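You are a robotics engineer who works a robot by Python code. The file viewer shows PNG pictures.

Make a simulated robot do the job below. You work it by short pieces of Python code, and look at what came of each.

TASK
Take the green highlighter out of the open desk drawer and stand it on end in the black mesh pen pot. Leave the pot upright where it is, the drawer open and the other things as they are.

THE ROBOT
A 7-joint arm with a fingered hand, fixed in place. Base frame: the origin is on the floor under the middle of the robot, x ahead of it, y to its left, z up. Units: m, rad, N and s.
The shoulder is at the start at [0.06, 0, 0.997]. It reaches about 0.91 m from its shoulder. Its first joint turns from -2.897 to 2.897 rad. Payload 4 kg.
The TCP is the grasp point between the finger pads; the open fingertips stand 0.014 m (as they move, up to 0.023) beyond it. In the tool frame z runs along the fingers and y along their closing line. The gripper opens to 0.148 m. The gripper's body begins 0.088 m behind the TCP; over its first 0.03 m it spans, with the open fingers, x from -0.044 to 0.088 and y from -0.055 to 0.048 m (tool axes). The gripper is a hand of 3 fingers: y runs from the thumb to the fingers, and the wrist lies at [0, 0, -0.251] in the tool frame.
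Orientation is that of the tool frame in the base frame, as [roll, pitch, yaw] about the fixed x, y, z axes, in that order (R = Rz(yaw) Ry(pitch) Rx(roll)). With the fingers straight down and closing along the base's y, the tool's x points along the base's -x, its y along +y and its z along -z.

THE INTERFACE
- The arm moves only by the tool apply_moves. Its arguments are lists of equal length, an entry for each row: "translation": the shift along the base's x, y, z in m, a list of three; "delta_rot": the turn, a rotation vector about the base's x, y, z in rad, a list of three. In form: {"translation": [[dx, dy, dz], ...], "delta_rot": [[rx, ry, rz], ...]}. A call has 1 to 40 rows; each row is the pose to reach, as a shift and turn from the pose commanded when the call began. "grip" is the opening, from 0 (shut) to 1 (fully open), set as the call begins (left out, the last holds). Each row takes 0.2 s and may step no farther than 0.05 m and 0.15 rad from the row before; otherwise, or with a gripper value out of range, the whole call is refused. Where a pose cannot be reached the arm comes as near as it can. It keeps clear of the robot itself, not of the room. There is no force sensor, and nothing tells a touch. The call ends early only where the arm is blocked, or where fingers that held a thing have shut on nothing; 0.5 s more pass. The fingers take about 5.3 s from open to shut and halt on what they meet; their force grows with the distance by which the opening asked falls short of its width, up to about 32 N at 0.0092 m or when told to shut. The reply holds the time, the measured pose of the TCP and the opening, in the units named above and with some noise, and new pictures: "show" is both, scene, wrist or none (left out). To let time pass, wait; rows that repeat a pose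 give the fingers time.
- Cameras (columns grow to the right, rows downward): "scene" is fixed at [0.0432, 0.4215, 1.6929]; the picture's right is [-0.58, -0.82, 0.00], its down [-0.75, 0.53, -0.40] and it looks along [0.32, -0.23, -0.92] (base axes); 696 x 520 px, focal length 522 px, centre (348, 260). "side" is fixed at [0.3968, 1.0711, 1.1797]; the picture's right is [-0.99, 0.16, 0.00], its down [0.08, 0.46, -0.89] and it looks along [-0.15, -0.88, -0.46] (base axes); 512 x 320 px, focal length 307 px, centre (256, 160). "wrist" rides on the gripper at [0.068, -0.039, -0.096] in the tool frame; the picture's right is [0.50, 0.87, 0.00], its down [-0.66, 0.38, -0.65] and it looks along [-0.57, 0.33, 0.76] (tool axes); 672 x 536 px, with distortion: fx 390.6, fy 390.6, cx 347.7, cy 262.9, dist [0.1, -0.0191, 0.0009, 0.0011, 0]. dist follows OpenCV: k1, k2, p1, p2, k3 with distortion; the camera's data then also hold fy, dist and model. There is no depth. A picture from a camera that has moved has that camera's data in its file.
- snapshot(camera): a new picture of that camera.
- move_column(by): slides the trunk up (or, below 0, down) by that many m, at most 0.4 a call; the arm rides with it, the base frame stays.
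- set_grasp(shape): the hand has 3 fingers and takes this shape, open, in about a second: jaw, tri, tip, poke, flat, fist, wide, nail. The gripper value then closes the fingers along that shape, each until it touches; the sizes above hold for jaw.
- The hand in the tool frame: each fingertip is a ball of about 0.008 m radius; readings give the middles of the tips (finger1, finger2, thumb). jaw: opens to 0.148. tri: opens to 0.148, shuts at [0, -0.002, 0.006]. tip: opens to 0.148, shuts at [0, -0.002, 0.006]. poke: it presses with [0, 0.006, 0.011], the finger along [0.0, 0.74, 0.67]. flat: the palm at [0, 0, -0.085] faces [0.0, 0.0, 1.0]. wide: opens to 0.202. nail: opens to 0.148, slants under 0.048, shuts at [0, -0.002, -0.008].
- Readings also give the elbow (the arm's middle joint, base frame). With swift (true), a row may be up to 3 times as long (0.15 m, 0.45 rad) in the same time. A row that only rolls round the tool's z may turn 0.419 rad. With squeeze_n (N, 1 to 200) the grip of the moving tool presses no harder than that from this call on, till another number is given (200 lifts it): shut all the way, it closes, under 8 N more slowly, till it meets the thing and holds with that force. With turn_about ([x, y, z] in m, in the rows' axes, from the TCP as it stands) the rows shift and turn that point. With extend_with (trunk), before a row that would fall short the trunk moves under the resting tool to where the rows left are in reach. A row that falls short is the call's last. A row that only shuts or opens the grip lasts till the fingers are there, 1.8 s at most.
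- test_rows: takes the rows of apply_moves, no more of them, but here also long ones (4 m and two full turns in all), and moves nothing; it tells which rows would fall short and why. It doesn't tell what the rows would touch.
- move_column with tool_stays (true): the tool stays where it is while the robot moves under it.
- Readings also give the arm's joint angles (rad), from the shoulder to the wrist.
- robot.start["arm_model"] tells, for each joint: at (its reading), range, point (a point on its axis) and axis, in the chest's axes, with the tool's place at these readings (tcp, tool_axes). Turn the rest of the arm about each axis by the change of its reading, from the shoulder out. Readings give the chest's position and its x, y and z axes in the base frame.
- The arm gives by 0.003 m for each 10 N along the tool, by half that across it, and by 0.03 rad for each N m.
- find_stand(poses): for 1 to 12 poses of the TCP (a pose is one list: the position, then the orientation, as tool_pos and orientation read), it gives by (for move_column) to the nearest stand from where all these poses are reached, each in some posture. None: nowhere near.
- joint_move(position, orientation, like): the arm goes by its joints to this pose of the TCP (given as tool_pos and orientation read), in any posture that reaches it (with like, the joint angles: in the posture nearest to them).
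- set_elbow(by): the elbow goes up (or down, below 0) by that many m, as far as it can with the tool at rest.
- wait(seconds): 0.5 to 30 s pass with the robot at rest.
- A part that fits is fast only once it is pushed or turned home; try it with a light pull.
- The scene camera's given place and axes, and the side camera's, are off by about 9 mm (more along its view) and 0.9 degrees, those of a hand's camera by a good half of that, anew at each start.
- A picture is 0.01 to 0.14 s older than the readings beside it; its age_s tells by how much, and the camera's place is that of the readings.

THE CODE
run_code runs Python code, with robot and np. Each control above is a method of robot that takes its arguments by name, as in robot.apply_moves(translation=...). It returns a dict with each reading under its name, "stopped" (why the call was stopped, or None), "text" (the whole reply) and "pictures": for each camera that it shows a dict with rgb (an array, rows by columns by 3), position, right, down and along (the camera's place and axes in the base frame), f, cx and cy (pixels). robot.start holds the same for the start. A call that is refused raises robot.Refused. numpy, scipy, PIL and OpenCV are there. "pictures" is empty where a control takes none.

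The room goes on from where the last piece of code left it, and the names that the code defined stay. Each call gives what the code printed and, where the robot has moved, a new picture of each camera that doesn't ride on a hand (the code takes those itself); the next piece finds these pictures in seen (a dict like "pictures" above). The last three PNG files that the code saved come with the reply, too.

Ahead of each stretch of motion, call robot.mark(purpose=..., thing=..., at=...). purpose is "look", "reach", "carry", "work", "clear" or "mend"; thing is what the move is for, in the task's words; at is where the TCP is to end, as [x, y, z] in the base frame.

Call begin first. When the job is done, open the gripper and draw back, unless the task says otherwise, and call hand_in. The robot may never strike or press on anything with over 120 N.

Request:
begin()

```text
The code runs in /workdir/runs/start0.
time: 0.0
tool_pos: [0.186, 0.3362, 0.9759]
orientation: [3.141, -0.002, -3.141]
width: 0.1478
shape: jaw
fingertips: [[0.0707, 0.0405, 0.0057], [-0.0713, 0.041, 0.0056], [0.0002, -0.0826, 0.0057]]
joint angles: [-1.115, 0.04, 0.099, 1.97, -0.005, 1.131, -0.354]
elbow: [0.0812, 0.0462, 1.3309]
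trunk travel left (down, up): [-0.432, 0.158]
chest position: [0.0005, 0.0001, 0.9956]
chest axes: [[1.0, -0.0002, 0.0], [0.0002, 1.0, -0.0001], [0.0, 0.0001, 1.0]]
at 0 s; pictures: scene, side
```

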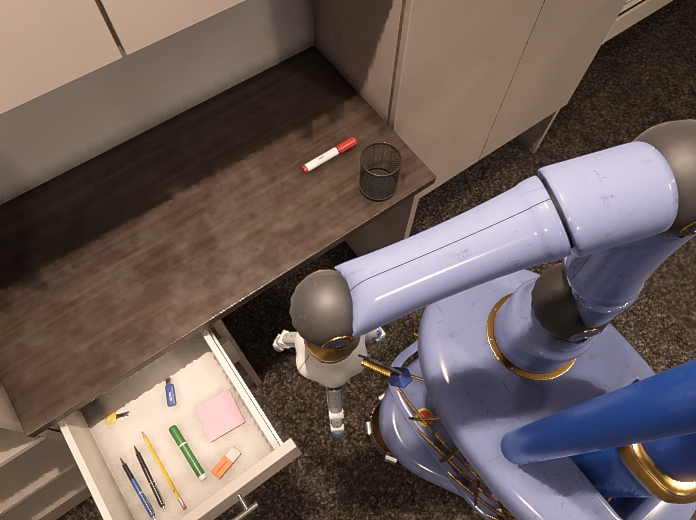

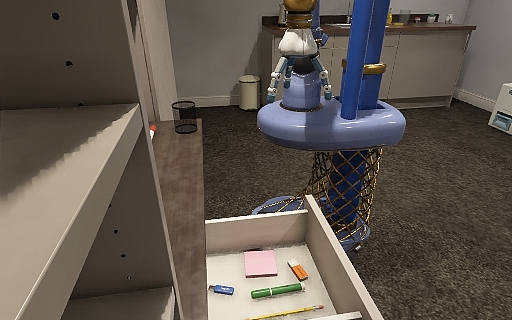

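```python
from PIL import Image
import cv2
print(robot.start.keys())
for k,v in robot.start.items():
    if k not in('pictures','text'): print(k,v)
P=robot.start['pictures']
for c in P: print(c,{k:v for k,v in P[c].items() if k!='rgb'})
w=robot.snapshot(camera='wrist')
print(w['text']); print(w['pictures'].keys())
W=w['pictures']['wrist']; print({k:v for k,v in W.items() if k!='rgb'})
Image.fromarray(W['rgb']).save('w.png')
def crop(p,box,s,name):
    im=Image.fromarray(p['rgb']).crop(box); im=im.resize((im.width*s,im.height*s),Image.BICUBIC); im.save(name)
crop(P['scene'],(40,300,320,520),4,'a.png')
crop(P['side'],(190,180,390,320),5,'b.png')
```

```text
dict_keys(['stopped', 'text', 'time', 'tool_pos', 'orientation', 'width', 'shape', 'fingertips', 'joint angles', 'elbow', 'trunk travel left (down, up)', 'chest position', 'chest axes', 'pictures', 'arm_model'])
stopped None
time 0.0
tool_pos [0.186, 0.3362, 0.9759]
orientation [3.141, -0.002, -3.141]
width 0.1478
shape jaw
fingertips [[0.0707, 0.0405, 0.0057], [-0.0713, 0.041, 0.0056], [0.0002, -0.0826, 0.0057]]
joint angles [-1.115, 0.04, 0.099, 1.97, -0.005, 1.131, -0.354]
elbow [0.0812, 0.0462, 1.3309]
trunk travel left (down, up) [-0.432, 0.158]
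chest position [0.0005, 0.0001, 0.9956]
chest axes [[1.0, -0.0002, 0.0], [0.0002, 1.0, -0.0001], [0.0, 0.0001, 1.0]]
arm_model {'at': [-1.11474, 0.04014, 0.10018, 1.9703, -0.00436, 1.13132, -0.35395], 'range': [[-2.86234, 2.86234], [-1.46608, 2.05949], [-2.56563, 2.56563], [0.03491, 2.56563], [-2.86234, 2.86234], [-2.00713, 2.00713], [-3.00197, 3.00197]], 'point': [[0.06, -0.0001, -0.1617], [0.06, -0.0001, 0.0002], [0.0618, 0.0035, 0.1011], [0.0787, 0.0461, 0.3351], [0.1167, 0.1485, 0.3241], [0.1857, 0.3352, 0.2305], [0.1857, 0.3352, 0.1605]], 'axis': [[0.0, 0.0001, -1.0], [-0.8978, 0.4404, 0.0001], [0.0177, 0.0359, 0.9992], [-0.9373, 0.3485, 0.0041], [0.3138, 0.8489, -0.4254], [-0.938, 0.3468, 0.0001], [0.0, 0.0001, -1.0]], 'slides': [False, False, False, False, False, False, False], 'tcp': [0.1857, 0.3352, -0.0201], 'tool_axes': [[-1.0, 0.0001, 0.0], [0.0001, 1.0, 0.0001], [0.0, 0.0001, -1.0]]}
scene {'position': array([0.0432, 0.4215, 1.6929]), 'right': array([-0.5789, -0.8154,  0.    ]), 'down': array([-0.7491,  0.5318, -0.3951]), 'along': array([ 0.3222, -0.2287, -0.9187]), 'f': 521.9, 'cx': 348.0, 'cy': 260.0, 'age_s': 0.094}
wrist {'position': array([0.1169, 0.2958, 1.0714]), 'right': array([-4.983e-01,  8.670e-01,  2.000e-04]), 'down': array([0.6564, 0.3771, 0.6535]), 'along': array([ 0.5664,  0.3257, -0.757 ]), 'f': 390.6, 'cx': 347.7, 'cy': 262.9, 'fy': 390.6, 'dist': array([ 0.1   , -0.0191,  0.0009,  0.0011,  0.    ]), 'model': 'radial', 'age_s': 0.037}
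side {'position': array([0.3968, 1.0711, 1.1797]), 'right': array([-0.9865,  0.1641,  0.    ]), 'down': array([ 0.0757,  0.4552, -0.8872]), 'along': array([-0.1455, -0.8752, -0.4614]), 'f': 307.0, 'cx': 256.0, 'cy': 160.0, 'age_s': 0.085}
taken
dict_keys(['wrist'])
{'position': array([0.1169, 0.2958, 1.0714]), 'right': array([-4.983e-01,  8.670e-01,  2.000e-04]), 'down': array([0.6564, 0.3771, 0.6535]), 'along': array([ 0.5664,  0.3257, -0.757 ]), 'f': 390.6, 'cx': 347.7, 'cy': 262.9, 'fy': 390.6, 'dist': array([ 0.1   , -0.0191,  0.0009,  0.0011,  0.    ]), 'model': 'radial', 'age_s': 0.037}
at 0 s; pictures: w.png, a.png, b.png
```

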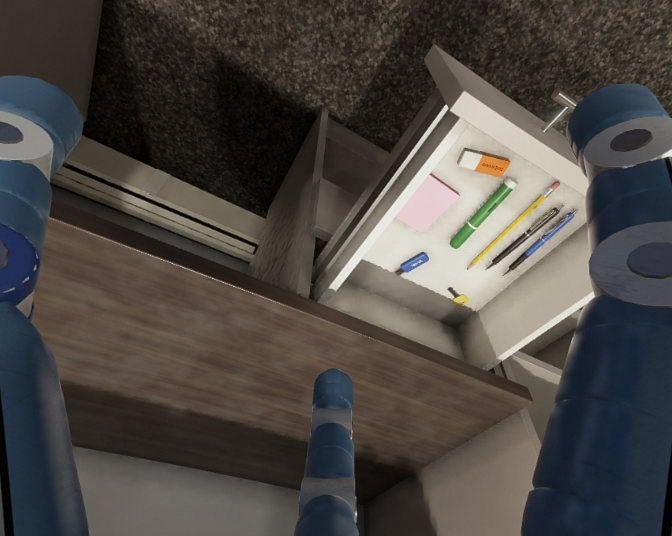

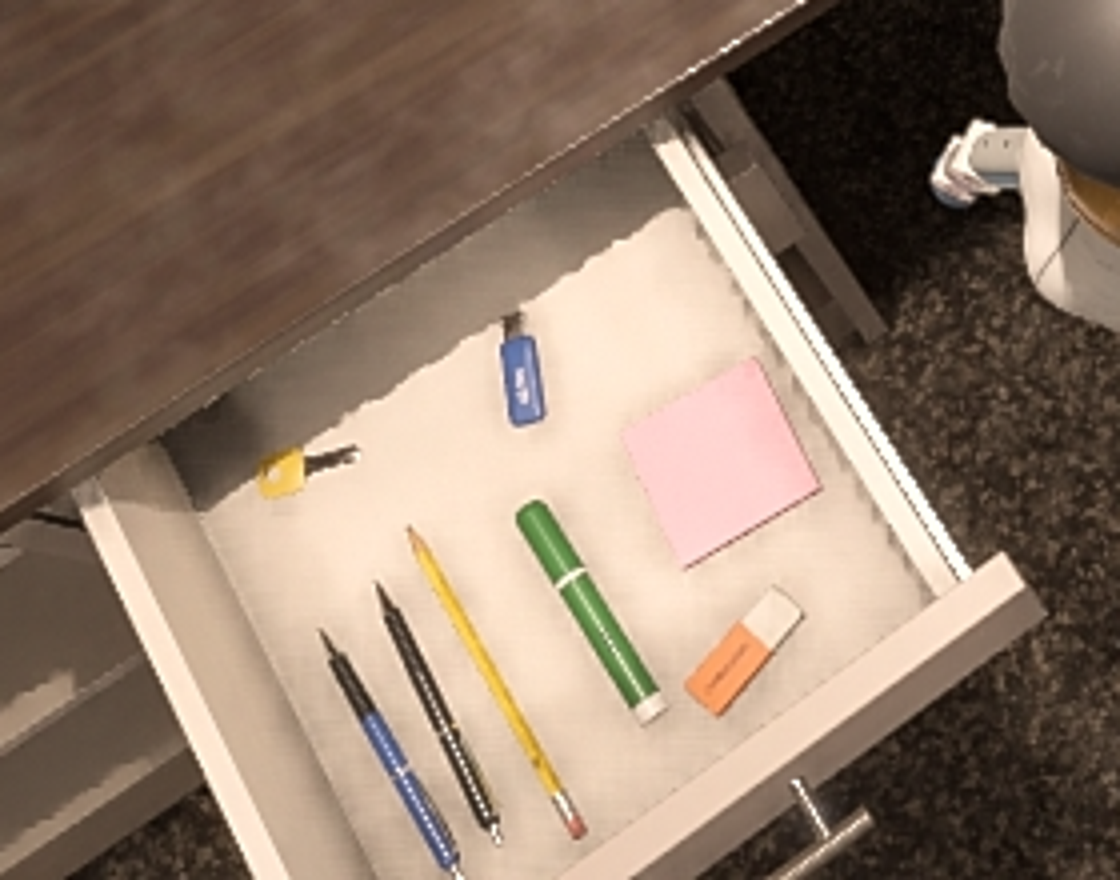

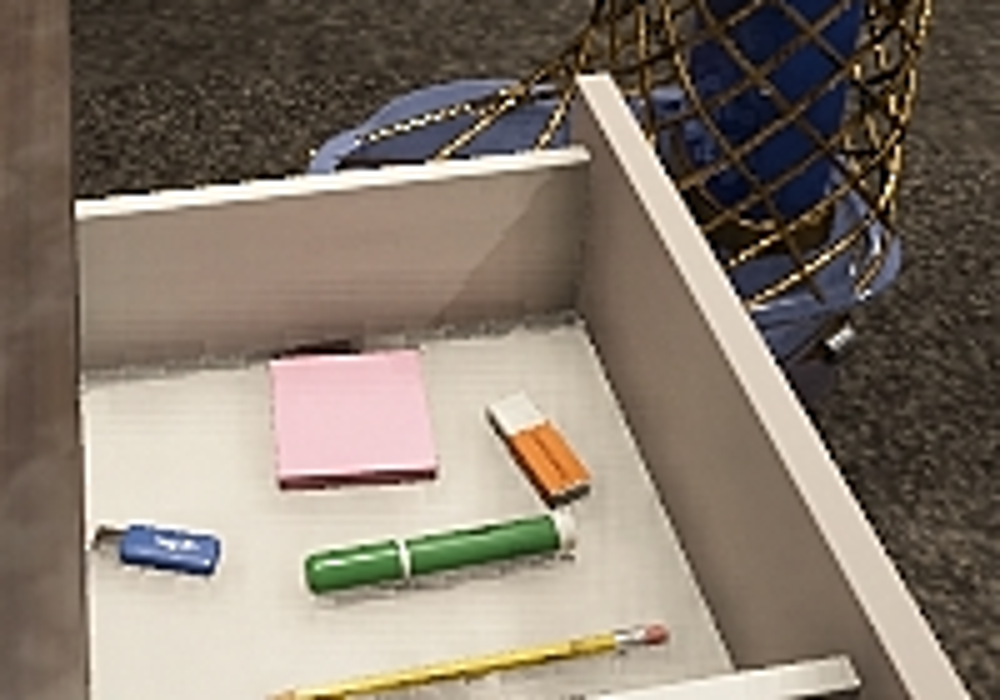

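```python
crop(W,(380,120,600,320),5,'a.png')
crop(P['scene'],(290,110,450,230),7,'b.png')
crop(P['side'],(140,85,220,150),12,'c.png')
```

```text
at 0 s; pictures: a.png, b.png, c.png
```

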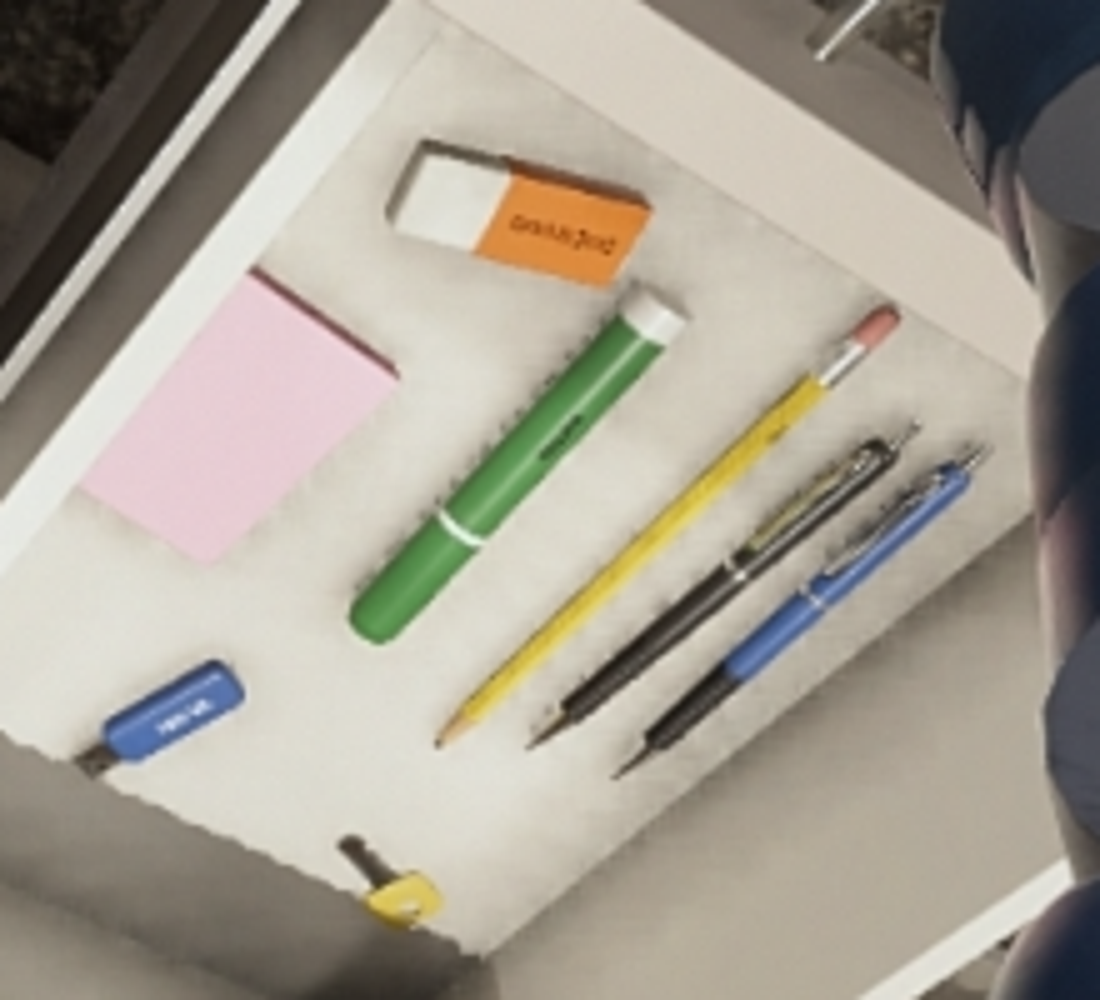

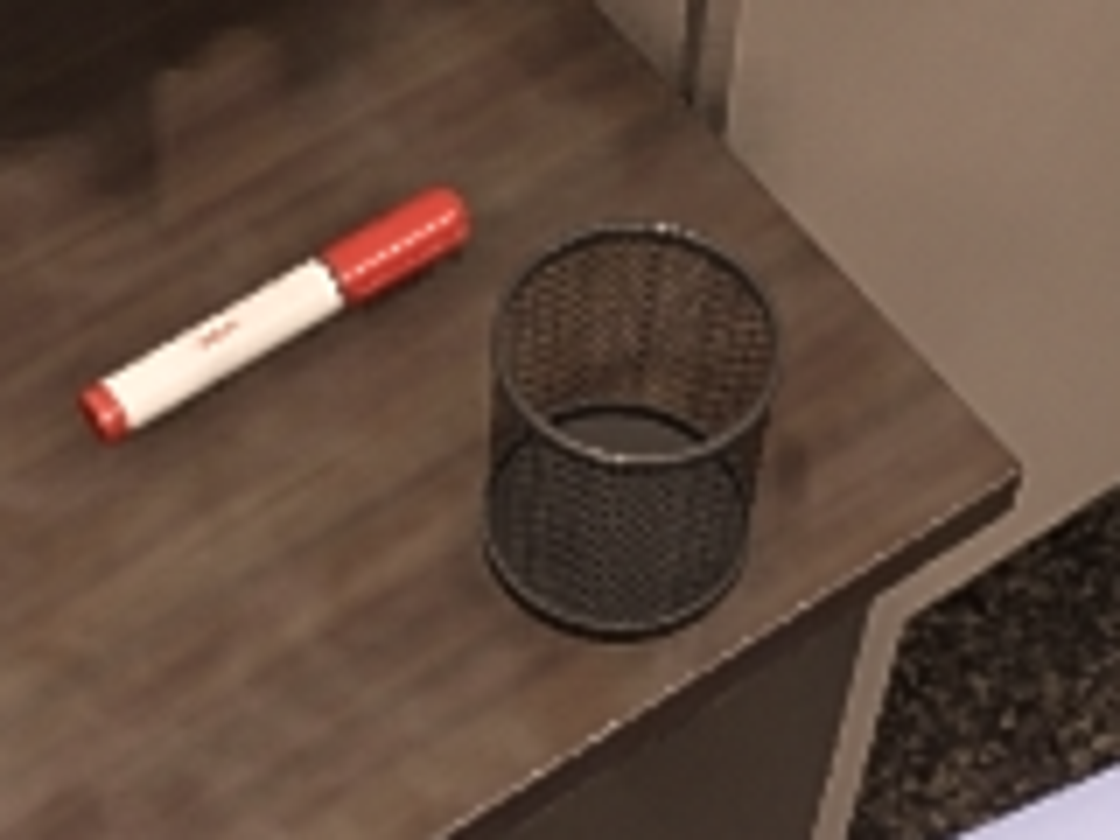

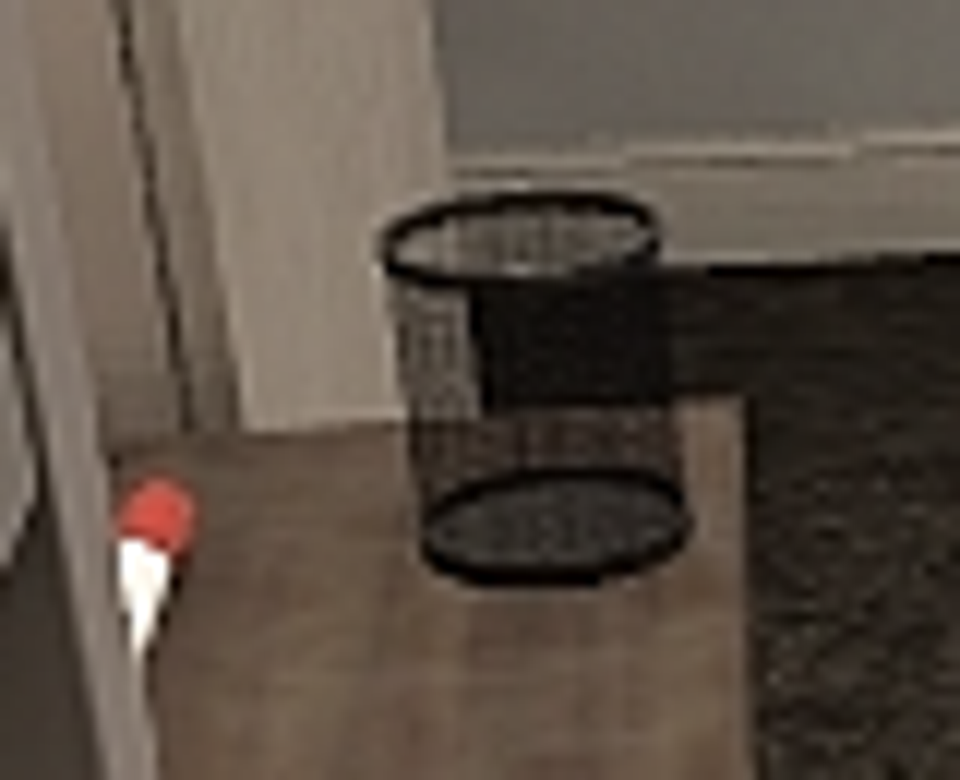

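```python
from scipy.spatial.transform import Rotation as Rot
from scipy.optimize import least_squares
np.set_printoptions(precision=4,suppress=True)
def ray(p,u,v):
    if 'dist' in p:
        K=np.array([[p['f'],0,p['cx']],[0,p['fy'],p['cy']],[0,0,1]])
        x,y=cv2.undistortPoints(np.array([[[u,v]]],float),K,np.array(p['dist']))[0,0]
    else: x,y=(u-p['cx'])/p['f'],(v-p['cy'])/p['f']
    d=p['right']*x+p['down']*y+p['along']; return np.array(p['position']),d/np.linalg.norm(d)
def proj(p,X):
    X=np.atleast_2d(X)-p['position']; c=np.stack([X@p['right'],X@p['down'],X@p['along']],1)
    if 'dist' in p:
        K=np.array([[p['f'],0,p['cx']],[0,p['fy'],p['cy']],[0,0,1]])
        return cv2.projectPoints(c,np.zeros(3),np.zeros(3),K,np.array(p['dist']))[0][:,0]
    return np.stack([p['cx']+p['f']*c[:,0]/c[:,2],p['cy']+p['f']*c[:,1]/c[:,2]],1)
def tri(obs):
    A=np.zeros((3,3));b=np.zeros(3);rs=[ray(*o) for o in obs]
    for o,d in rs:
        M=np.eye(3)-np.outer(d,d);A+=M;b+=M@o
    X=np.linalg.solve(A,b)
    return X,np.array([np.linalg.norm(np.cross(X-o,d)) for o,d in rs])
def onz(p,u,v,z):
    o,d=ray(p,u,v);return o+d*(z-o[2])/d[2]
S,D=P['scene'],P['side']; W0=W
sc=lambda x,y:(40+x/4,300+y/4)
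sd=lambda x,y:(190+x/5,180+y/5)
wr=lambda x,y:(380+x/5,120+y/5)
pts={
'cap':dict(S=sc(529,505),D=sd(308,573),W=wr(364,633)),
'ring':dict(S=sc(570,578),D=sd(405,558),W=wr(459,528)),
'tail':dict(S=sc(654,715),D=sd(572,530),W=wr(667,300)),
'pencil_tip':dict(S=sc(409,526),W=wr(436,746)),
'pencil_end':dict(S=sc(580,836),D=sd(668,632),W=wr(894,311)),
'pad_c':dict(S=sc(686,567),D=sd(438,466),W=wr(399,379)),
'pad_c2':dict(S=sc(622,432),D=sd(278,474),W=wr(209,566)),
'usb':dict(S=sc(523,380),D=sd(170,546),W=wr(175,711)),
'eraser_or':dict(S=sc(728,669),D=sd(549,457),W=wr(563,229)),
'key':dict(S=sc(282,474),W=wr(404,900)),
'front_corner':dict(S=sc(1004,553),D=sd(579,76),W=(464.5,91)),
'pot_top':dict(S=(290+635/7,110+344/7),D=(140+522/12,85+240/12)),
'pot_bot':dict(S=(290+617/7,110+522/7),D=(140+556/12,85+528/12)),
'deskcorner':dict(S=(290+1018/7,110+468/7),D=(140+743/12,85+397/12)),
'deskcornerL':dict(S=(25,433),W=(531,400)),
}
cams=dict(S=S,D=D,W=W0)
for k,o in pts.items():
    print(k,*tri([(cams[c],*uv) for c,uv in o.items()]))
```

```text
cap [0.3383 0.6261 0.6181] [0.0189 0.0065 0.0216]
ring [0.2962 0.6257 0.6174] [0.019  0.0073 0.022 ]
tail [0.2187 0.6236 0.6151] [0.0183 0.007  0.02  ]
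pencil_tip [0.3851 0.7002 0.5712] [0.0179 0.0179]
pencil_end [0.1939 0.6782 0.612 ] [0.0183 0.0075 0.02  ]
pad_c [0.2687 0.5782 0.6165] [0.0184 0.0058 0.0202]
pad_c2 [0.3423 0.5715 0.6186] [0.0191 0.0051 0.0205]
usb [0.3944 0.5994 0.6144] [0.02   0.0054 0.0212]
eraser_or [0.2164 0.5843 0.6177] [0.0186 0.006  0.0195]
key [0.4465 0.7401 0.573 ] [0.0192 0.0192]
front_corner [0.1624 0.4455 0.7313] [0.0144 0.005  0.0123]
pot_top [0.4699 0.0449 0.8661] [0.0036 0.0036]
pot_bot [0.4686 0.0466 0.7801] [0.0043 0.0043]
deskcorner [ 0.4147 -0.06    0.7797] [0.0035 0.0035]
deskcornerL [0.4502 0.8257 0.7396] [0.0157 0.0157]
at 0 s; pictures: none, as the robot has not moved
```

```python
st=robot.start
def Rof(r): return Rot.from_euler('xyz',r['orientation']).as_matrix()
def tips(r): return np.array(r['tool_pos'])+np.array(r['fingertips'])@Rof(r).T
from PIL import ImageDraw
def cropm(p,box,s,name,X=None,uv=None):
    im=Image.fromarray(p['rgb']).crop(box); im=im.resize((im.width*s,im.height*s),Image.BICUBIC)
    d=ImageDraw.Draw(im)
    if X is not None: uv=proj(p,X)
    if uv is not None:
        for u,v in uv:
            x,y=(u-box[0])*s,(v-box[1])*s
            d.line([x-6,y,x+6,y],fill=(255,0,0));d.line([x,y-6,x,y+6],fill=(255,0,0))
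    im.save(name)
T=tips(st);print(T)
X=np.vstack([T,np.array(st['tool_pos'])+[0,0,0.251]])
for c in cams: print(c,proj(cams[c],X))
cropm(S,(260,260,400,450),6,'a.png',X)
cropm(D,(250,0,350,120),9,'b.png',X)
cropm(W0,(0,0,672,536),2,'c.png',T)
```

```text
[[0.1153 0.3767 0.9704]
 [0.2573 0.3772 0.9702]
 [0.1858 0.2536 0.9702]]
S [[344.14   415.4208]
 [286.3059 331.4002]
 [385.8902 322.3625]
 [334.1358 293.6026]]
D [[323.4601  97.5149]
 [266.0846 100.4339]
 [282.9403  86.3572]
 [297.128  -24.7241]]
W [[ 634.7141  115.0656]
 [ 349.1442  385.4073]
 [  61.9434  114.6657]
 [ 347.025  -595.2766]]
at 0 s; pictures: a.png, b.png, c.png
```

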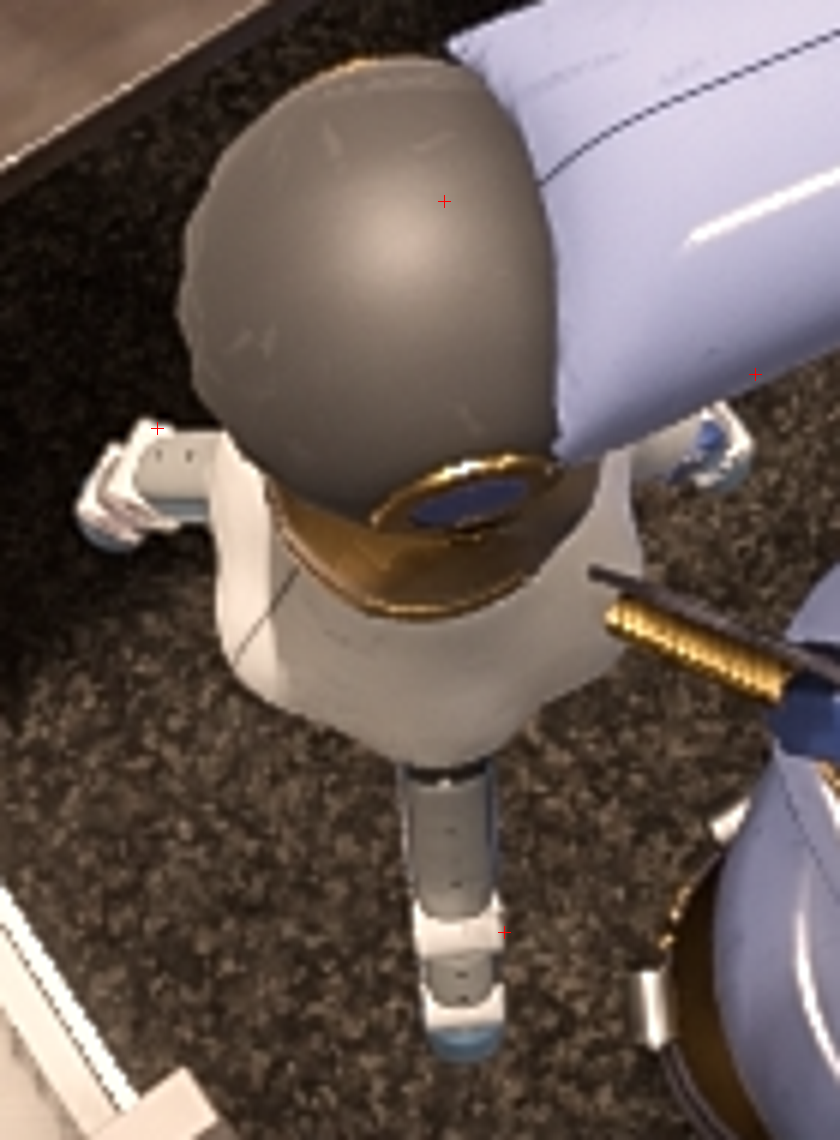

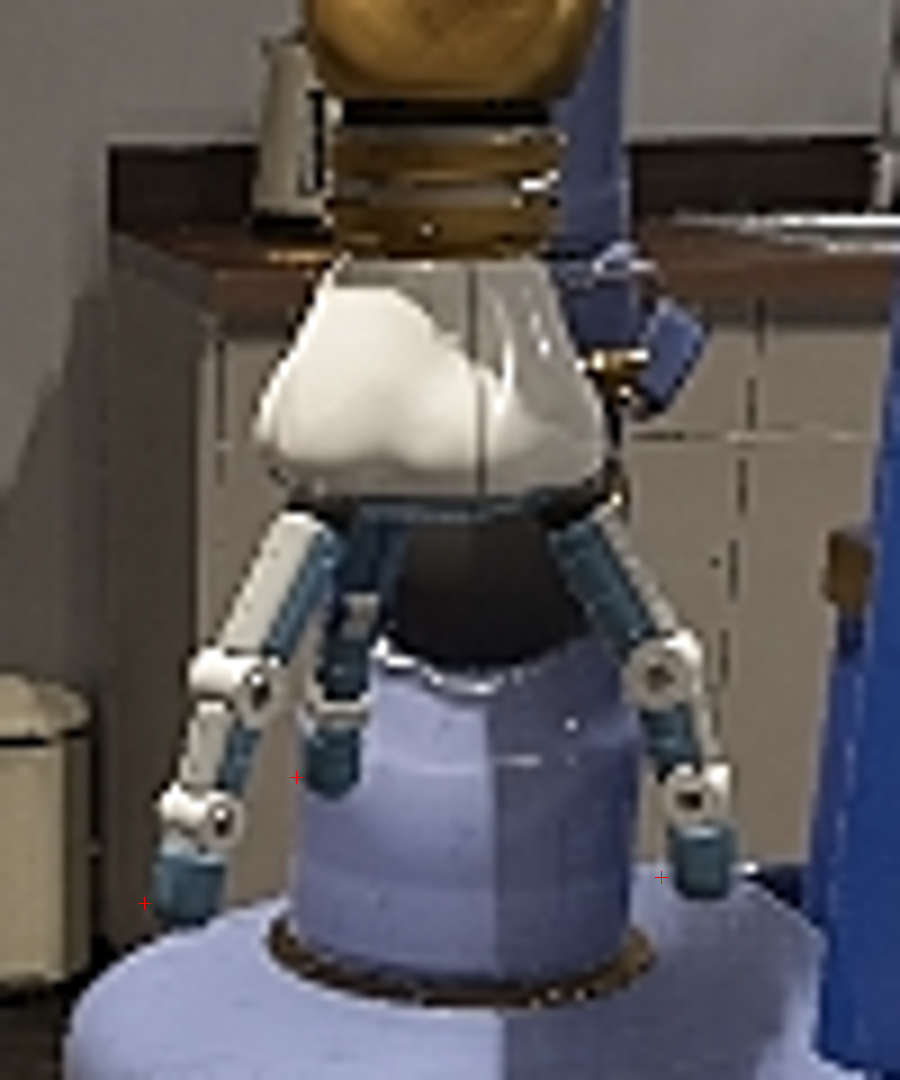

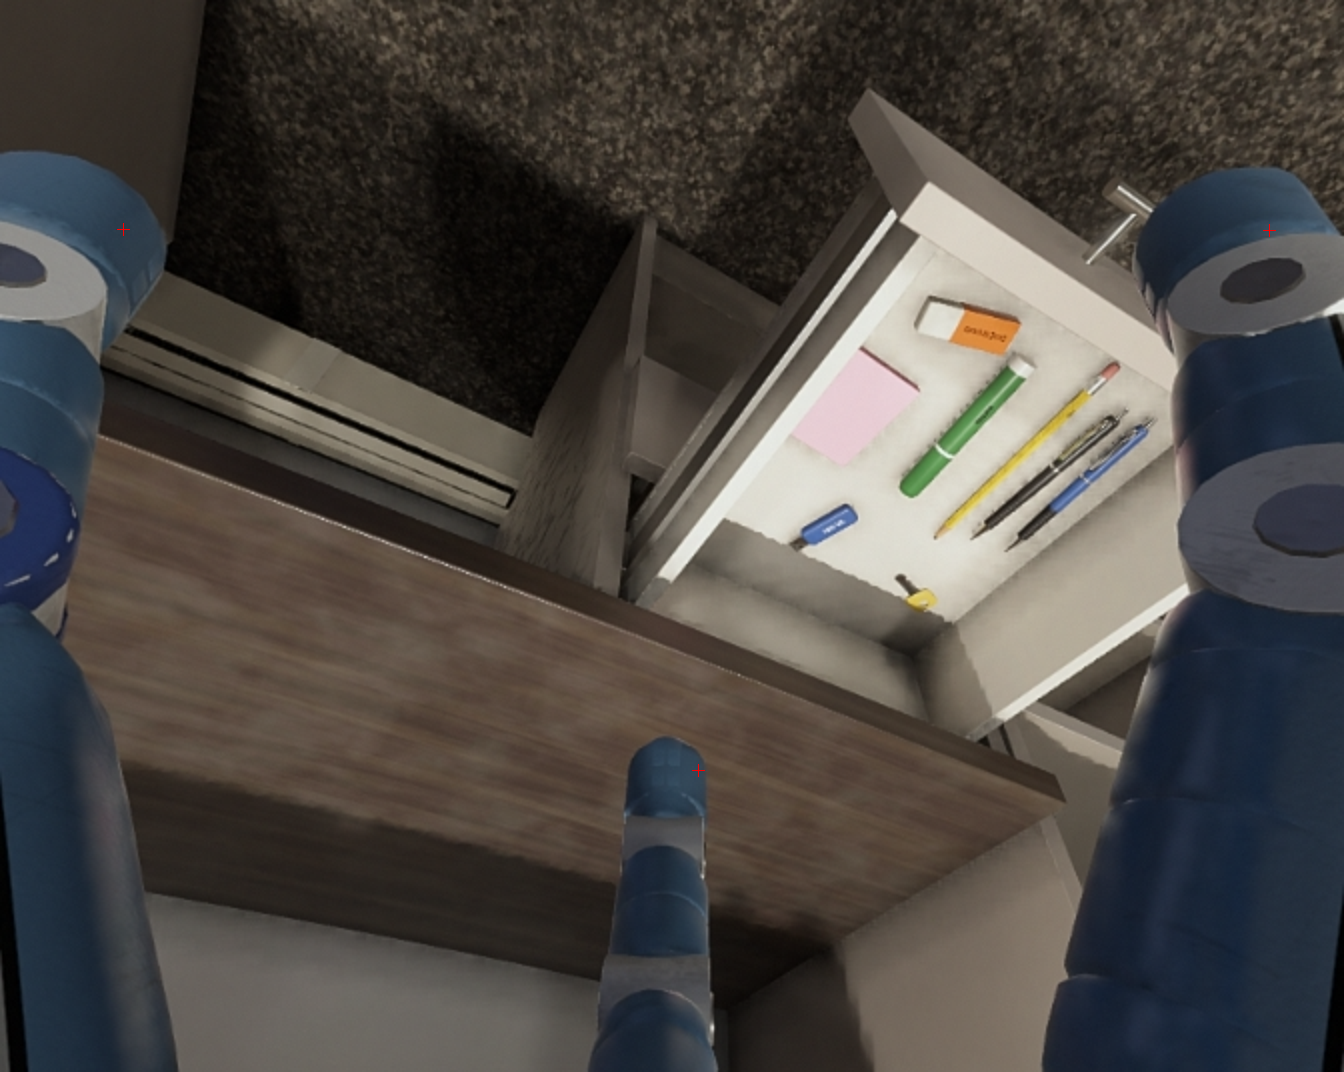

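```python
def adj(p,x):
    q=dict(p); B=np.stack([p['right'],p['down'],p['along']],1)
    U,_,Vt=np.linalg.svd(B);B=U@Vt
    B2=B@Rot.from_rotvec(x[3:6]).as_matrix()
    q['position']=np.array(p['position'])+B@x[:3]; q['right'],q['down'],q['along']=B2.T
    return q
known=[('S',T[0],(260+464/6,260+1028/6),1.2),('S',T[1],(260+113/6,260+520/6),1.2),('S',T[2],(260+718/6,260+458/6),1.2),
('D',T[0],(250+703/9,870/9),.7),('D',T[1],(250+187/9,895/9),.7),('D',T[2],(250+332/9,771/9),.7),
('W',T[1],(333,386),2),('W',T[0],(612,118),8),('W',T[2],(35,112),8)]
pts['blk_tip']=dict(S=sc(376,581),W=wr(528,748))
pts['blu_tip']=dict(S=sc(320,629),W=wr(614,778))
pts['blk_end']=dict(S=sc(499,843),W=wr(918,425))
pts['front_in']=dict(S=sc(1045,612),W=(434.5,44))
del pts['front_in']
def bundle(verbose=True):
    names=list(pts)
    X0=np.array([tri([(cams[c],*uv) for c,uv in pts[k].items()])[0] for k in names])
    def unpack(x):
        return {c:adj(p,x[{'S':0,'D':6,'W':12}[c[0]]:][:6]) for c,p in cams.items()},dict(zip(names,x[18:].reshape(-1,3)))
    def res(x):
        C,X=unpack(x);r=[]
        for i,s in enumerate([1,1,.55]):
            r+=list(x[6*i:6*i+6]/(s*np.array([.007,.007,.011,.013,.013,.013])))
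        for k in names:
            for c,uv in pts[k].items(): r+=list((proj(C[c],X[k])[0]-uv)/sig.get(k,.7))
        for c,Xk,uv,s in known: r+=list((proj(C[c],Xk)[0]-uv)/s)
        for a,b,dz,s in samez: r.append((X[a][2]-X[b][2]-dz)/s)
        return np.array(r)
    o=least_squares(res,np.r_[np.zeros(18),X0.ravel()],loss='soft_l1',f_scale=2)
    C,X=unpack(o.x)
    cov=np.linalg.inv(o.jac.T@o.jac);sd_=np.sqrt(np.diag(cov))
    if verbose:
        print(o.cost,o.x[:18].reshape(3,6))
        for i,k in enumerate(names): print(k,X[k],sd_[18+3*i:21+3*i],{c:np.round(proj(C[c],X[k])[0]-uv,1).tolist() for c,uv in pts[k].items()})
        for c,Xk,uv,s in known: print(c,np.round(proj(C[c],Xk)[0]-uv,1))
    return C,X,o.x[:18]
sig=dict(cap=1.5,tail=1.5,ring=1.5,deskcornerL=1.5,front_corner=1.5)
samez=[('cap','tail',0,.002),('pencil_tip','pencil_end',0,.001),('pad_c','pad_c2',0,.001),('blk_tip','pencil_tip',0.001,.001),('blu_tip','pencil_tip',0.001,.001),('key','pencil_tip',0,.002),('deskcorner','deskcornerL',0,.001),('pot_bot','deskcorner',0.003,.002)]
C,X,xc=bundle()
```

```text
24.392113133250202 [[ 0.0031 -0.0093  0.0015  0.014   0.0093  0.0022]
 [-0.009  -0.0028  0.0029 -0.005  -0.0027  0.0037]
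 [ 0.0041 -0.0001  0.0008 -0.0009  0.0134 -0.0043]]
cap [0.3452 0.6195 0.6161] [0.0032 0.0034 0.0044] {'S': [-0.4, 0.2], 'D': [-0.8, 0.1], 'W': [0.0, -0.8]}
ring [0.303  0.6185 0.6164] [0.003  0.0033 0.0048] {'S': [0.0, -0.1], 'D': [-1.1, -0.2], 'W': [0.6, -0.4]}
tail [0.2245 0.6155 0.6156] [0.0027 0.0032 0.0044] {'S': [0.3, 0.1], 'D': [-0.2, -0.4], 'W': [0.3, 0.4]}
pencil_tip [0.3722 0.6726 0.6116] [0.0032 0.0035 0.0042] {'S': [-0.2, -0.1], 'W': [-0.0, -0.2]}
pencil_end [0.1996 0.67   0.6116] [0.0025 0.0031 0.0041] {'S': [0.3, 0.1], 'D': [-0.2, 0.1], 'W': [0.1, 0.1]}
pad_c [0.275  0.571  0.6164] [0.0023 0.0027 0.0038] {'S': [-0.5, -0.0], 'D': [-0.1, -0.5], 'W': [0.0, -0.2]}
pad_c2 [0.3491 0.5651 0.6166] [0.0027 0.0027 0.0038] {'S': [-0.3, 0.2], 'D': [-0.0, 0.1], 'W': [-0.3, -0.3]}
usb [0.4012 0.5932 0.6128] [0.003  0.003  0.0041] {'S': [0.1, 0.3], 'D': [-0.1, 0.0], 'W': [-0.1, 0.1]}
eraser_or [0.2224 0.5768 0.617 ] [0.0023 0.0026 0.004 ] {'S': [-0.1, -0.2], 'D': [0.3, 0.0], 'W': [-0.0, 0.0]}
key [0.4315 0.7122 0.6108] [0.0037 0.0039 0.0045] {'S': [0.2, -0.2], 'W': [0.3, 0.2]}
front_corner [0.1602 0.4394 0.73  ] [0.002  0.0024 0.0044] {'S': [3.6, 7.6], 'D': [4.9, 0.4], 'W': [-1.6, 1.9]}
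pot_top [0.4855 0.0144 0.8569] [0.0034 0.0042 0.0039] {'S': [-0.0, -0.0], 'D': [0.0, 0.0]}
pot_bot [0.4848 0.0145 0.7677] [0.0036 0.0045 0.0039] {'S': [-0.1, -0.1], 'D': [0.2, 0.1]}
deskcorner [ 0.4308 -0.0966  0.7646] [0.0036 0.0054 0.0038] {'S': [0.1, 0.1], 'D': [-0.3, 0.4]}
deskcornerL [0.437  0.7977 0.7644] [0.004  0.005  0.0038] {'S': [0.7, 1.2], 'W': [-0.6, 1.6]}
blk_tip [0.3581 0.6969 0.6126] [0.0032 0.0036 0.0042] {'S': [-0.1, -0.2], 'W': [0.1, -0.1]}
blu_tip [0.354  0.7287 0.6126] [0.0032 0.0038 0.0042] {'S': [-0.1, -0.2], 'W': [0.1, -0.2]}
blk_end [0.2195 0.702  0.6131] [0.0027 0.0037 0.005 ] {'S': [-0.1, -0.2], 'W': [0.1, -0.1]}
S [-0.  -0.5]
S [ 0.3 -0.9]
S [-0.5 -0. ]
D [ 0.1 -0.1]
D [-0.2  0.3]
D [ 0.1 -0.3]
W [ 1.5 -0.2]
W [-0.4 -0.8]
W [-2.1 -2.3]
at 0 s; pictures: none, as the robot has not moved
```

```python
pts['front_corner']['W']=(450,109)
C,X,xc=bundle(False)
for k in X: print(k,X[k])
zd=X['deskcorner'][2]
for n,uv in dict(cabfront=(391,126),back=(315,47),red1=(304,169),red2=(356,139)).items(): print(n,onz(C['S'],*uv,zd))
print('drawer floor front corner',onz(C['D'],*sd(582,322),0.607),onz(C['D'],*sd(733,668),0.607))
print('camera body',tri([(C['S'],400,379),(C['D'],324,39)]))
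for gx in (0.24,0.28,0.30,0.315):
    print(gx,robot.find_stand(poses=[[gx,0.624,0.615,np.pi,0,np.pi]])['text'])
p0=np.array(st['tool_pos'])
print(robot.test_rows(translation=[(np.array([0.315,0.624,0.85])-p0).tolist(),(np.array([0.315,0.624,0.615])-p0).tolist()],delta_rot=[[0,0,0]]*2)['text'])
```

```text
cap [0.3452 0.6191 0.6166]
ring [0.303  0.618  0.6168]
tail [0.2246 0.6151 0.6161]
pencil_tip [0.3722 0.672  0.6121]
pencil_end [0.1997 0.6695 0.6122]
pad_c [0.275  0.5706 0.6167]
pad_c2 [0.3491 0.5646 0.617 ]
usb [0.4012 0.5927 0.6132]
eraser_or [0.2223 0.5764 0.6175]
key [0.4315 0.7116 0.6112]
front_corner [0.1744 0.4377 0.7326]
pot_top [0.4856 0.0153 0.8573]
pot_bot [0.485  0.0153 0.7682]
deskcorner [ 0.4311 -0.0956  0.7651]
deskcornerL [0.4368 0.7968 0.7649]
blk_tip [0.3581 0.6962 0.6131]
blu_tip [0.354  0.728  0.6131]
blk_end [0.2195 0.7012 0.6141]
cabfront [ 0.5904 -0.1001  0.7651]
back [ 0.88   -0.0944  0.7651]
red1 [0.6076 0.1187 0.7651]
red2 [ 0.6067 -0.0165  0.7651]
drawer floor front corner [0.1769 0.4827 0.607 ] [0.1771 0.6859 0.607 ]
camera body (array([0.1081, 0.2919, 1.091 ]), array([0.0011, 0.0011]))
0.24 by: None
0.28 by: None
0.3 by: None
0.315 by: None
would fall short: row 1, 2 (row 1: the arm is stretched; short by 0.021 m and 0.0 rad; no clear posture reaches the last pose from here; it does with the tool turned by [0.524, 0.0, 0.0] rad about the base axes; with extend_with the robot looks for a place from which the rows are in reach)
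fingertips at the last pose, as now bent (base frame): [[0.244, 0.664, 0.61], [0.386, 0.664, 0.61], [0.315, 0.541, 0.61]]
at 0 s; pictures: scene, side
```

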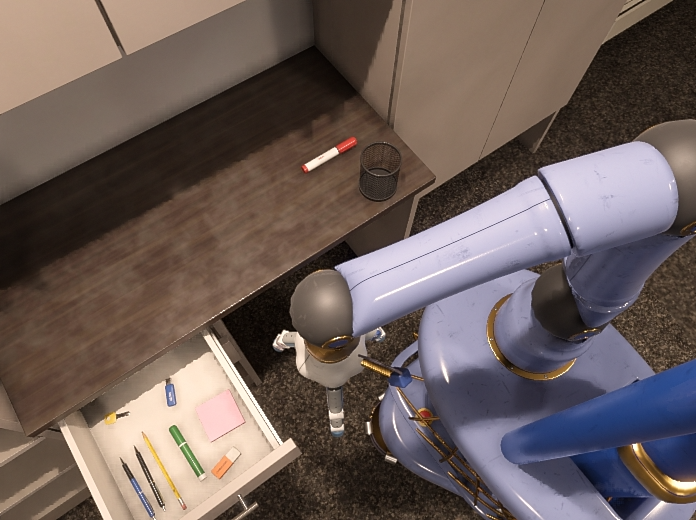

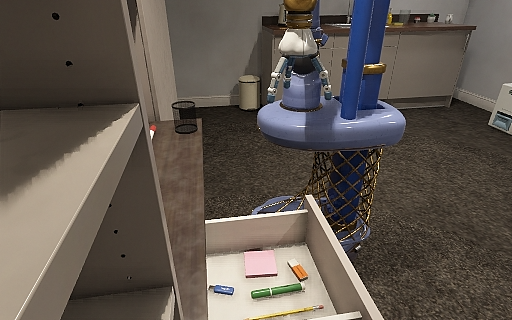

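```python
Rdown=Rot.from_euler('xyz',[np.pi,0,np.pi])
def Rg(t,yaw=2,ty=0): return Rot.from_euler('z',yaw,degrees=True)*Rot.from_euler('y',ty,degrees=True)*Rot.from_euler('x',t,degrees=True)*Rdown
Rc=Rdown
for t in (4,6,8,10,12,15):
    R=Rg(t);g=np.array([0.315,0.624,0.62])
    print(t,robot.find_stand(poses=[list(g)+list(R.as_euler('xyz'))])['text'],'|',robot.test_rows(translation=[(g-p0).tolist()],delta_rot=[(R*Rc.inv()).as_rotvec().tolist()])['text'])
```

```text
4 by: None | would fall short: row 1 (row 1: the arm is stretched; short by 0.006 m and 0.0 rad; the last pose is in reach with the trunk moved by -0.05 m; with extend_with the robot looks for a place from which the rows are in reach)
fingertips at the last pose, as now bent (base frame): [[0.242, 0.662, 0.617], [0.384, 0.667, 0.617], [0.318, 0.542, 0.609]]
6 by: None | every row is in reach
fingertips at the last pose, as now bent (base frame): [[0.242, 0.662, 0.619], [0.384, 0.667, 0.619], [0.317, 0.542, 0.606]]
8 by: None | every row is in reach
fingertips at the last pose, as now bent (base frame): [[0.242, 0.662, 0.62], [0.384, 0.667, 0.62], [0.317, 0.543, 0.603]]
10 by: None | every row is in reach
fingertips at the last pose, as now bent (base frame): [[0.242, 0.662, 0.622], [0.384, 0.667, 0.622], [0.317, 0.543, 0.6]]
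12 by: -0.1 | every row is in reach
fingertips at the last pose, as now bent (base frame): [[0.242, 0.662, 0.623], [0.384, 0.667, 0.623], [0.317, 0.544, 0.598]]
15 by: -0.1 | every row is in reach
fingertips at the last pose, as now bent (base frame): [[0.242, 0.662, 0.625], [0.384, 0.667, 0.625], [0.317, 0.546, 0.594]]
at 0 s; pictures: scene, side
```

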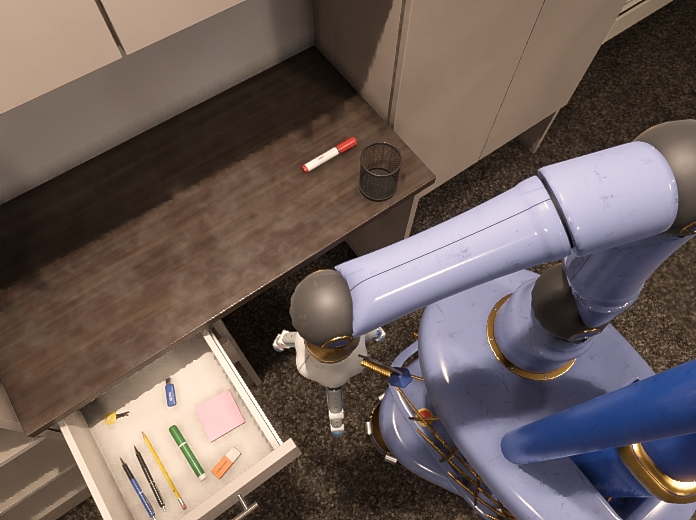

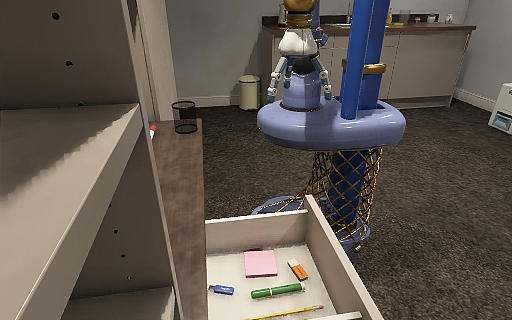

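```python
def Rp(a,phi=0): return Rot.from_euler('z',-a,degrees=True)*Rot.from_euler('y',-(90-phi),degrees=True)*Rdown
def pose(p,R): return [float(v) for v in list(p)+list(R.as_euler('xyz'))]
for a in (20,35,50,65,80):
  for phi in (2,20):
    print(a,phi,robot.find_stand(poses=[pose([0.315,0.624,0.62],Rg(12)),pose([0.485,0.015,0.89],Rp(a,phi)),pose([0.485,0.015,0.98],Rp(a,phi))])['text'])
print(Rp(45).as_matrix())
```

```text
20 2 by: None
20 20 by: -0.2
35 2 by: -0.1
35 20 by: -0.1
50 2 by: -0.1
50 20 by: -0.1
65 2 by: -0.1
65 20 by: -0.1
80 2 by: -0.1
80 20 by: -0.1
[[ 0.      0.7071  0.7071]
 [ 0.      0.7071 -0.7071]
 [-1.      0.     -0.    ]]
at 0 s; pictures: scene, side
```

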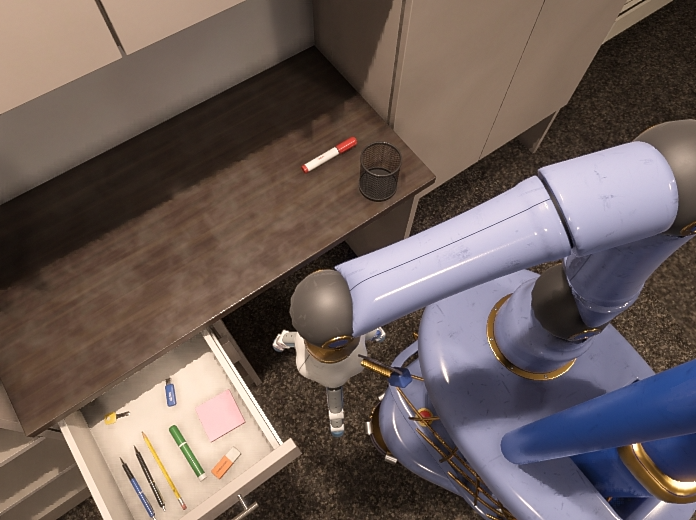

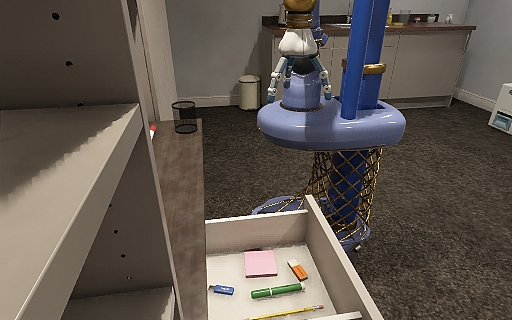

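```python
from scipy.interpolate import CubicSpline, PchipInterpolator
from scipy.spatial.transform import Slerp
def rows(way,step=0.03,rstep=0.10,nmin=1):
    ps=np.array([pc]+[np.array(w[0],float) for w in way]); Rs=Rot.concatenate([Rc]+[w[1] for w in way])
    L=np.maximum(np.linalg.norm(np.diff(ps,axis=0),axis=1)/step,(Rs[1:]*Rs[:-1].inv()).magnitude()/rstep)
    s=np.r_[0,np.cumsum(np.maximum(L,1e-6))]
    n=max(nmin,int(np.ceil(s[-1]*1.25)))
    u=np.arange(1,n+1)/n; u=0.5*u+0.5*(3*u**2-2*u**3); u=np.clip(u*s[-1],0,s[-1])
    Pp=PchipInterpolator(s,ps)(u); Rr=Slerp(s,Rs)(u)
    return dict(translation=(Pp-pc).tolist(),delta_rot=(Rr*Rc.inv()).as_rotvec().tolist())
def go(way,step=0.03,rstep=0.10,nmin=1,**kw):
    global pc,Rc,last
    rr=rows(way,step,rstep,nmin)
    t=robot.test_rows(**rr)['text']
    if not t.startswith('every row'):
        print('NOT MOVED',t);return None
    last=robot.apply_moves(**rr,**kw)
    pc=np.array(way[-1][0],float);Rc=way[-1][1]
    print(len(rr['translation']),'rows;',last['text'])
    return last
robot.mark(purpose='reach',thing='green highlighter',at=[0.315,0.613,0.70])
r=robot.set_grasp(shape='nail');print(r['text'])
r=robot.move_column(by=-0.1);print(r['text'])
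pc=np.array(r['tool_pos']);Rc=Rdown
r=go([([0.27,0.52,0.82],Rg(5,1.5)),([0.315,0.613,0.70],Rg(7))],step=0.025,grip=0.046/0.148,show='wrist')
if r: 
    W1=r['pictures']['wrist'];r1=r;Image.fromarray(W1['rgb']).save('w.png')
```

```text
time: 0.9
tool_pos: [0.1859, 0.3363, 0.9759]
orientation: [3.141, -0.002, -3.141]
width: 0.1478
shape: nail
fingertips: [[0.0707, 0.0405, 0.0057], [-0.0713, 0.041, 0.0056], [0.0002, -0.0826, 0.0057]]
joint angles: [-1.115, 0.04, 0.099, 1.97, -0.005, 1.131, -0.354]
elbow: [0.0812, 0.0462, 1.3309]
trunk travel left (down, up): [-0.432, 0.158]
chest position: [0.0005, 0.0001, 0.9956]
chest axes: [[1.0, 0.0, 0.0], [0.0, 1.0, -0.0001], [0.0, 0.0001, 1.0]]
time: 2.7
tool_pos: [0.1844, 0.3356, 0.8763]
orientation: [3.141, -0.002, -3.141]
width: 0.1478
shape: nail
fingertips: [[0.0707, 0.0405, 0.0057], [-0.0713, 0.041, 0.0056], [0.0002, -0.0826, 0.0057]]
joint angles: [-1.094, 0.04, 0.124, 1.97, -0.005, 1.131, -0.351]
elbow: [0.0804, 0.0424, 1.2319]
trunk travel left (down, up): [-0.332, 0.258]
chest position: [-0.0004, -0.0004, 0.8958]
chest axes: [[1.0, 0.0, 0.0], [0.0, 1.0, -0.0002], [0.0, 0.0002, 1.0]]
19 rows; time: 6.9
tool_pos: [0.3161, 0.6128, 0.7001]
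orientation: [3.018, 0.0, -3.106]
width: 0.0479
shape: nail
fingertips: [[0.0274, 0.0163, -0.0084], [-0.0265, 0.0159, -0.0088], [0.0002, -0.0316, -0.008]]
joint angles: [-1.117, 1.107, 0.099, 0.785, -0.04, 1.141, -0.435]
elbow: [0.1953, 0.2914, 1.0144]
joints allow a turn about the tool's z of: [3.665, -2.793]
trunk travel left (down, up): [-0.332, 0.258]
chest position: [-0.0004, -0.0004, 0.8959]
chest axes: [[1.0, 0.0, 0.0], [0.0, 1.0, -0.0002], [0.0, 0.0002, 1.0]]
at 7 s; pictures: scene, side, w.png
```

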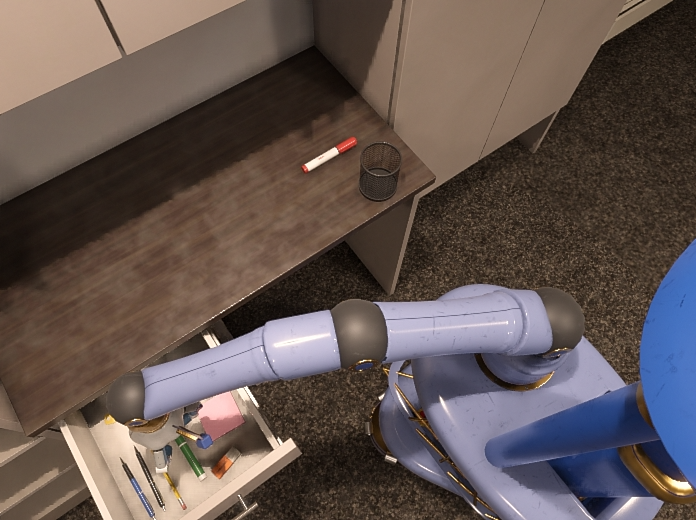

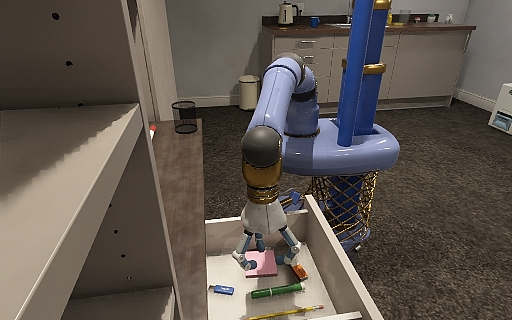

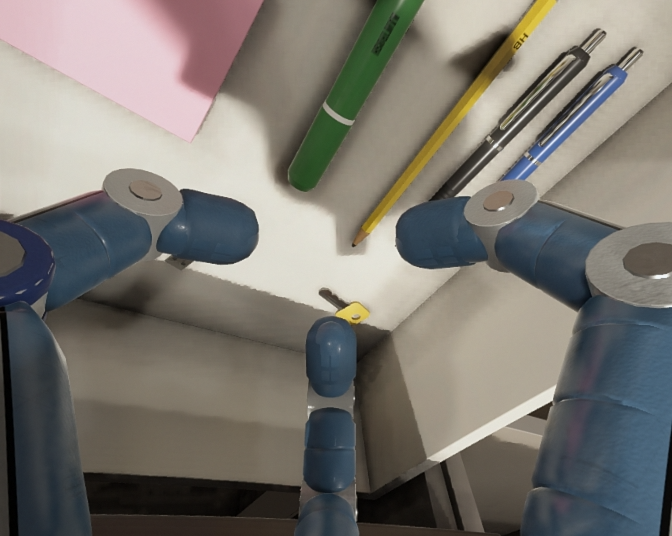

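```python
D1=seen['side'];S1=seen['scene']
T1=tips(r1)
cropm(adj(D1,xc[6:12]),(220,195,320,305),9,'a.png',T1)
W1a=adj(W1,xc[12:])
cropm(W1a,(150,0,450,280),4,'b.png',np.vstack([T1]+[X[k] for k in X]))
cropm(W1a,(300,0,672,400),3,'c.png',np.vstack([T1]+[X[k] for k in X]))
```

```text
at 7 s; pictures: a.png, b.png, c.png
```

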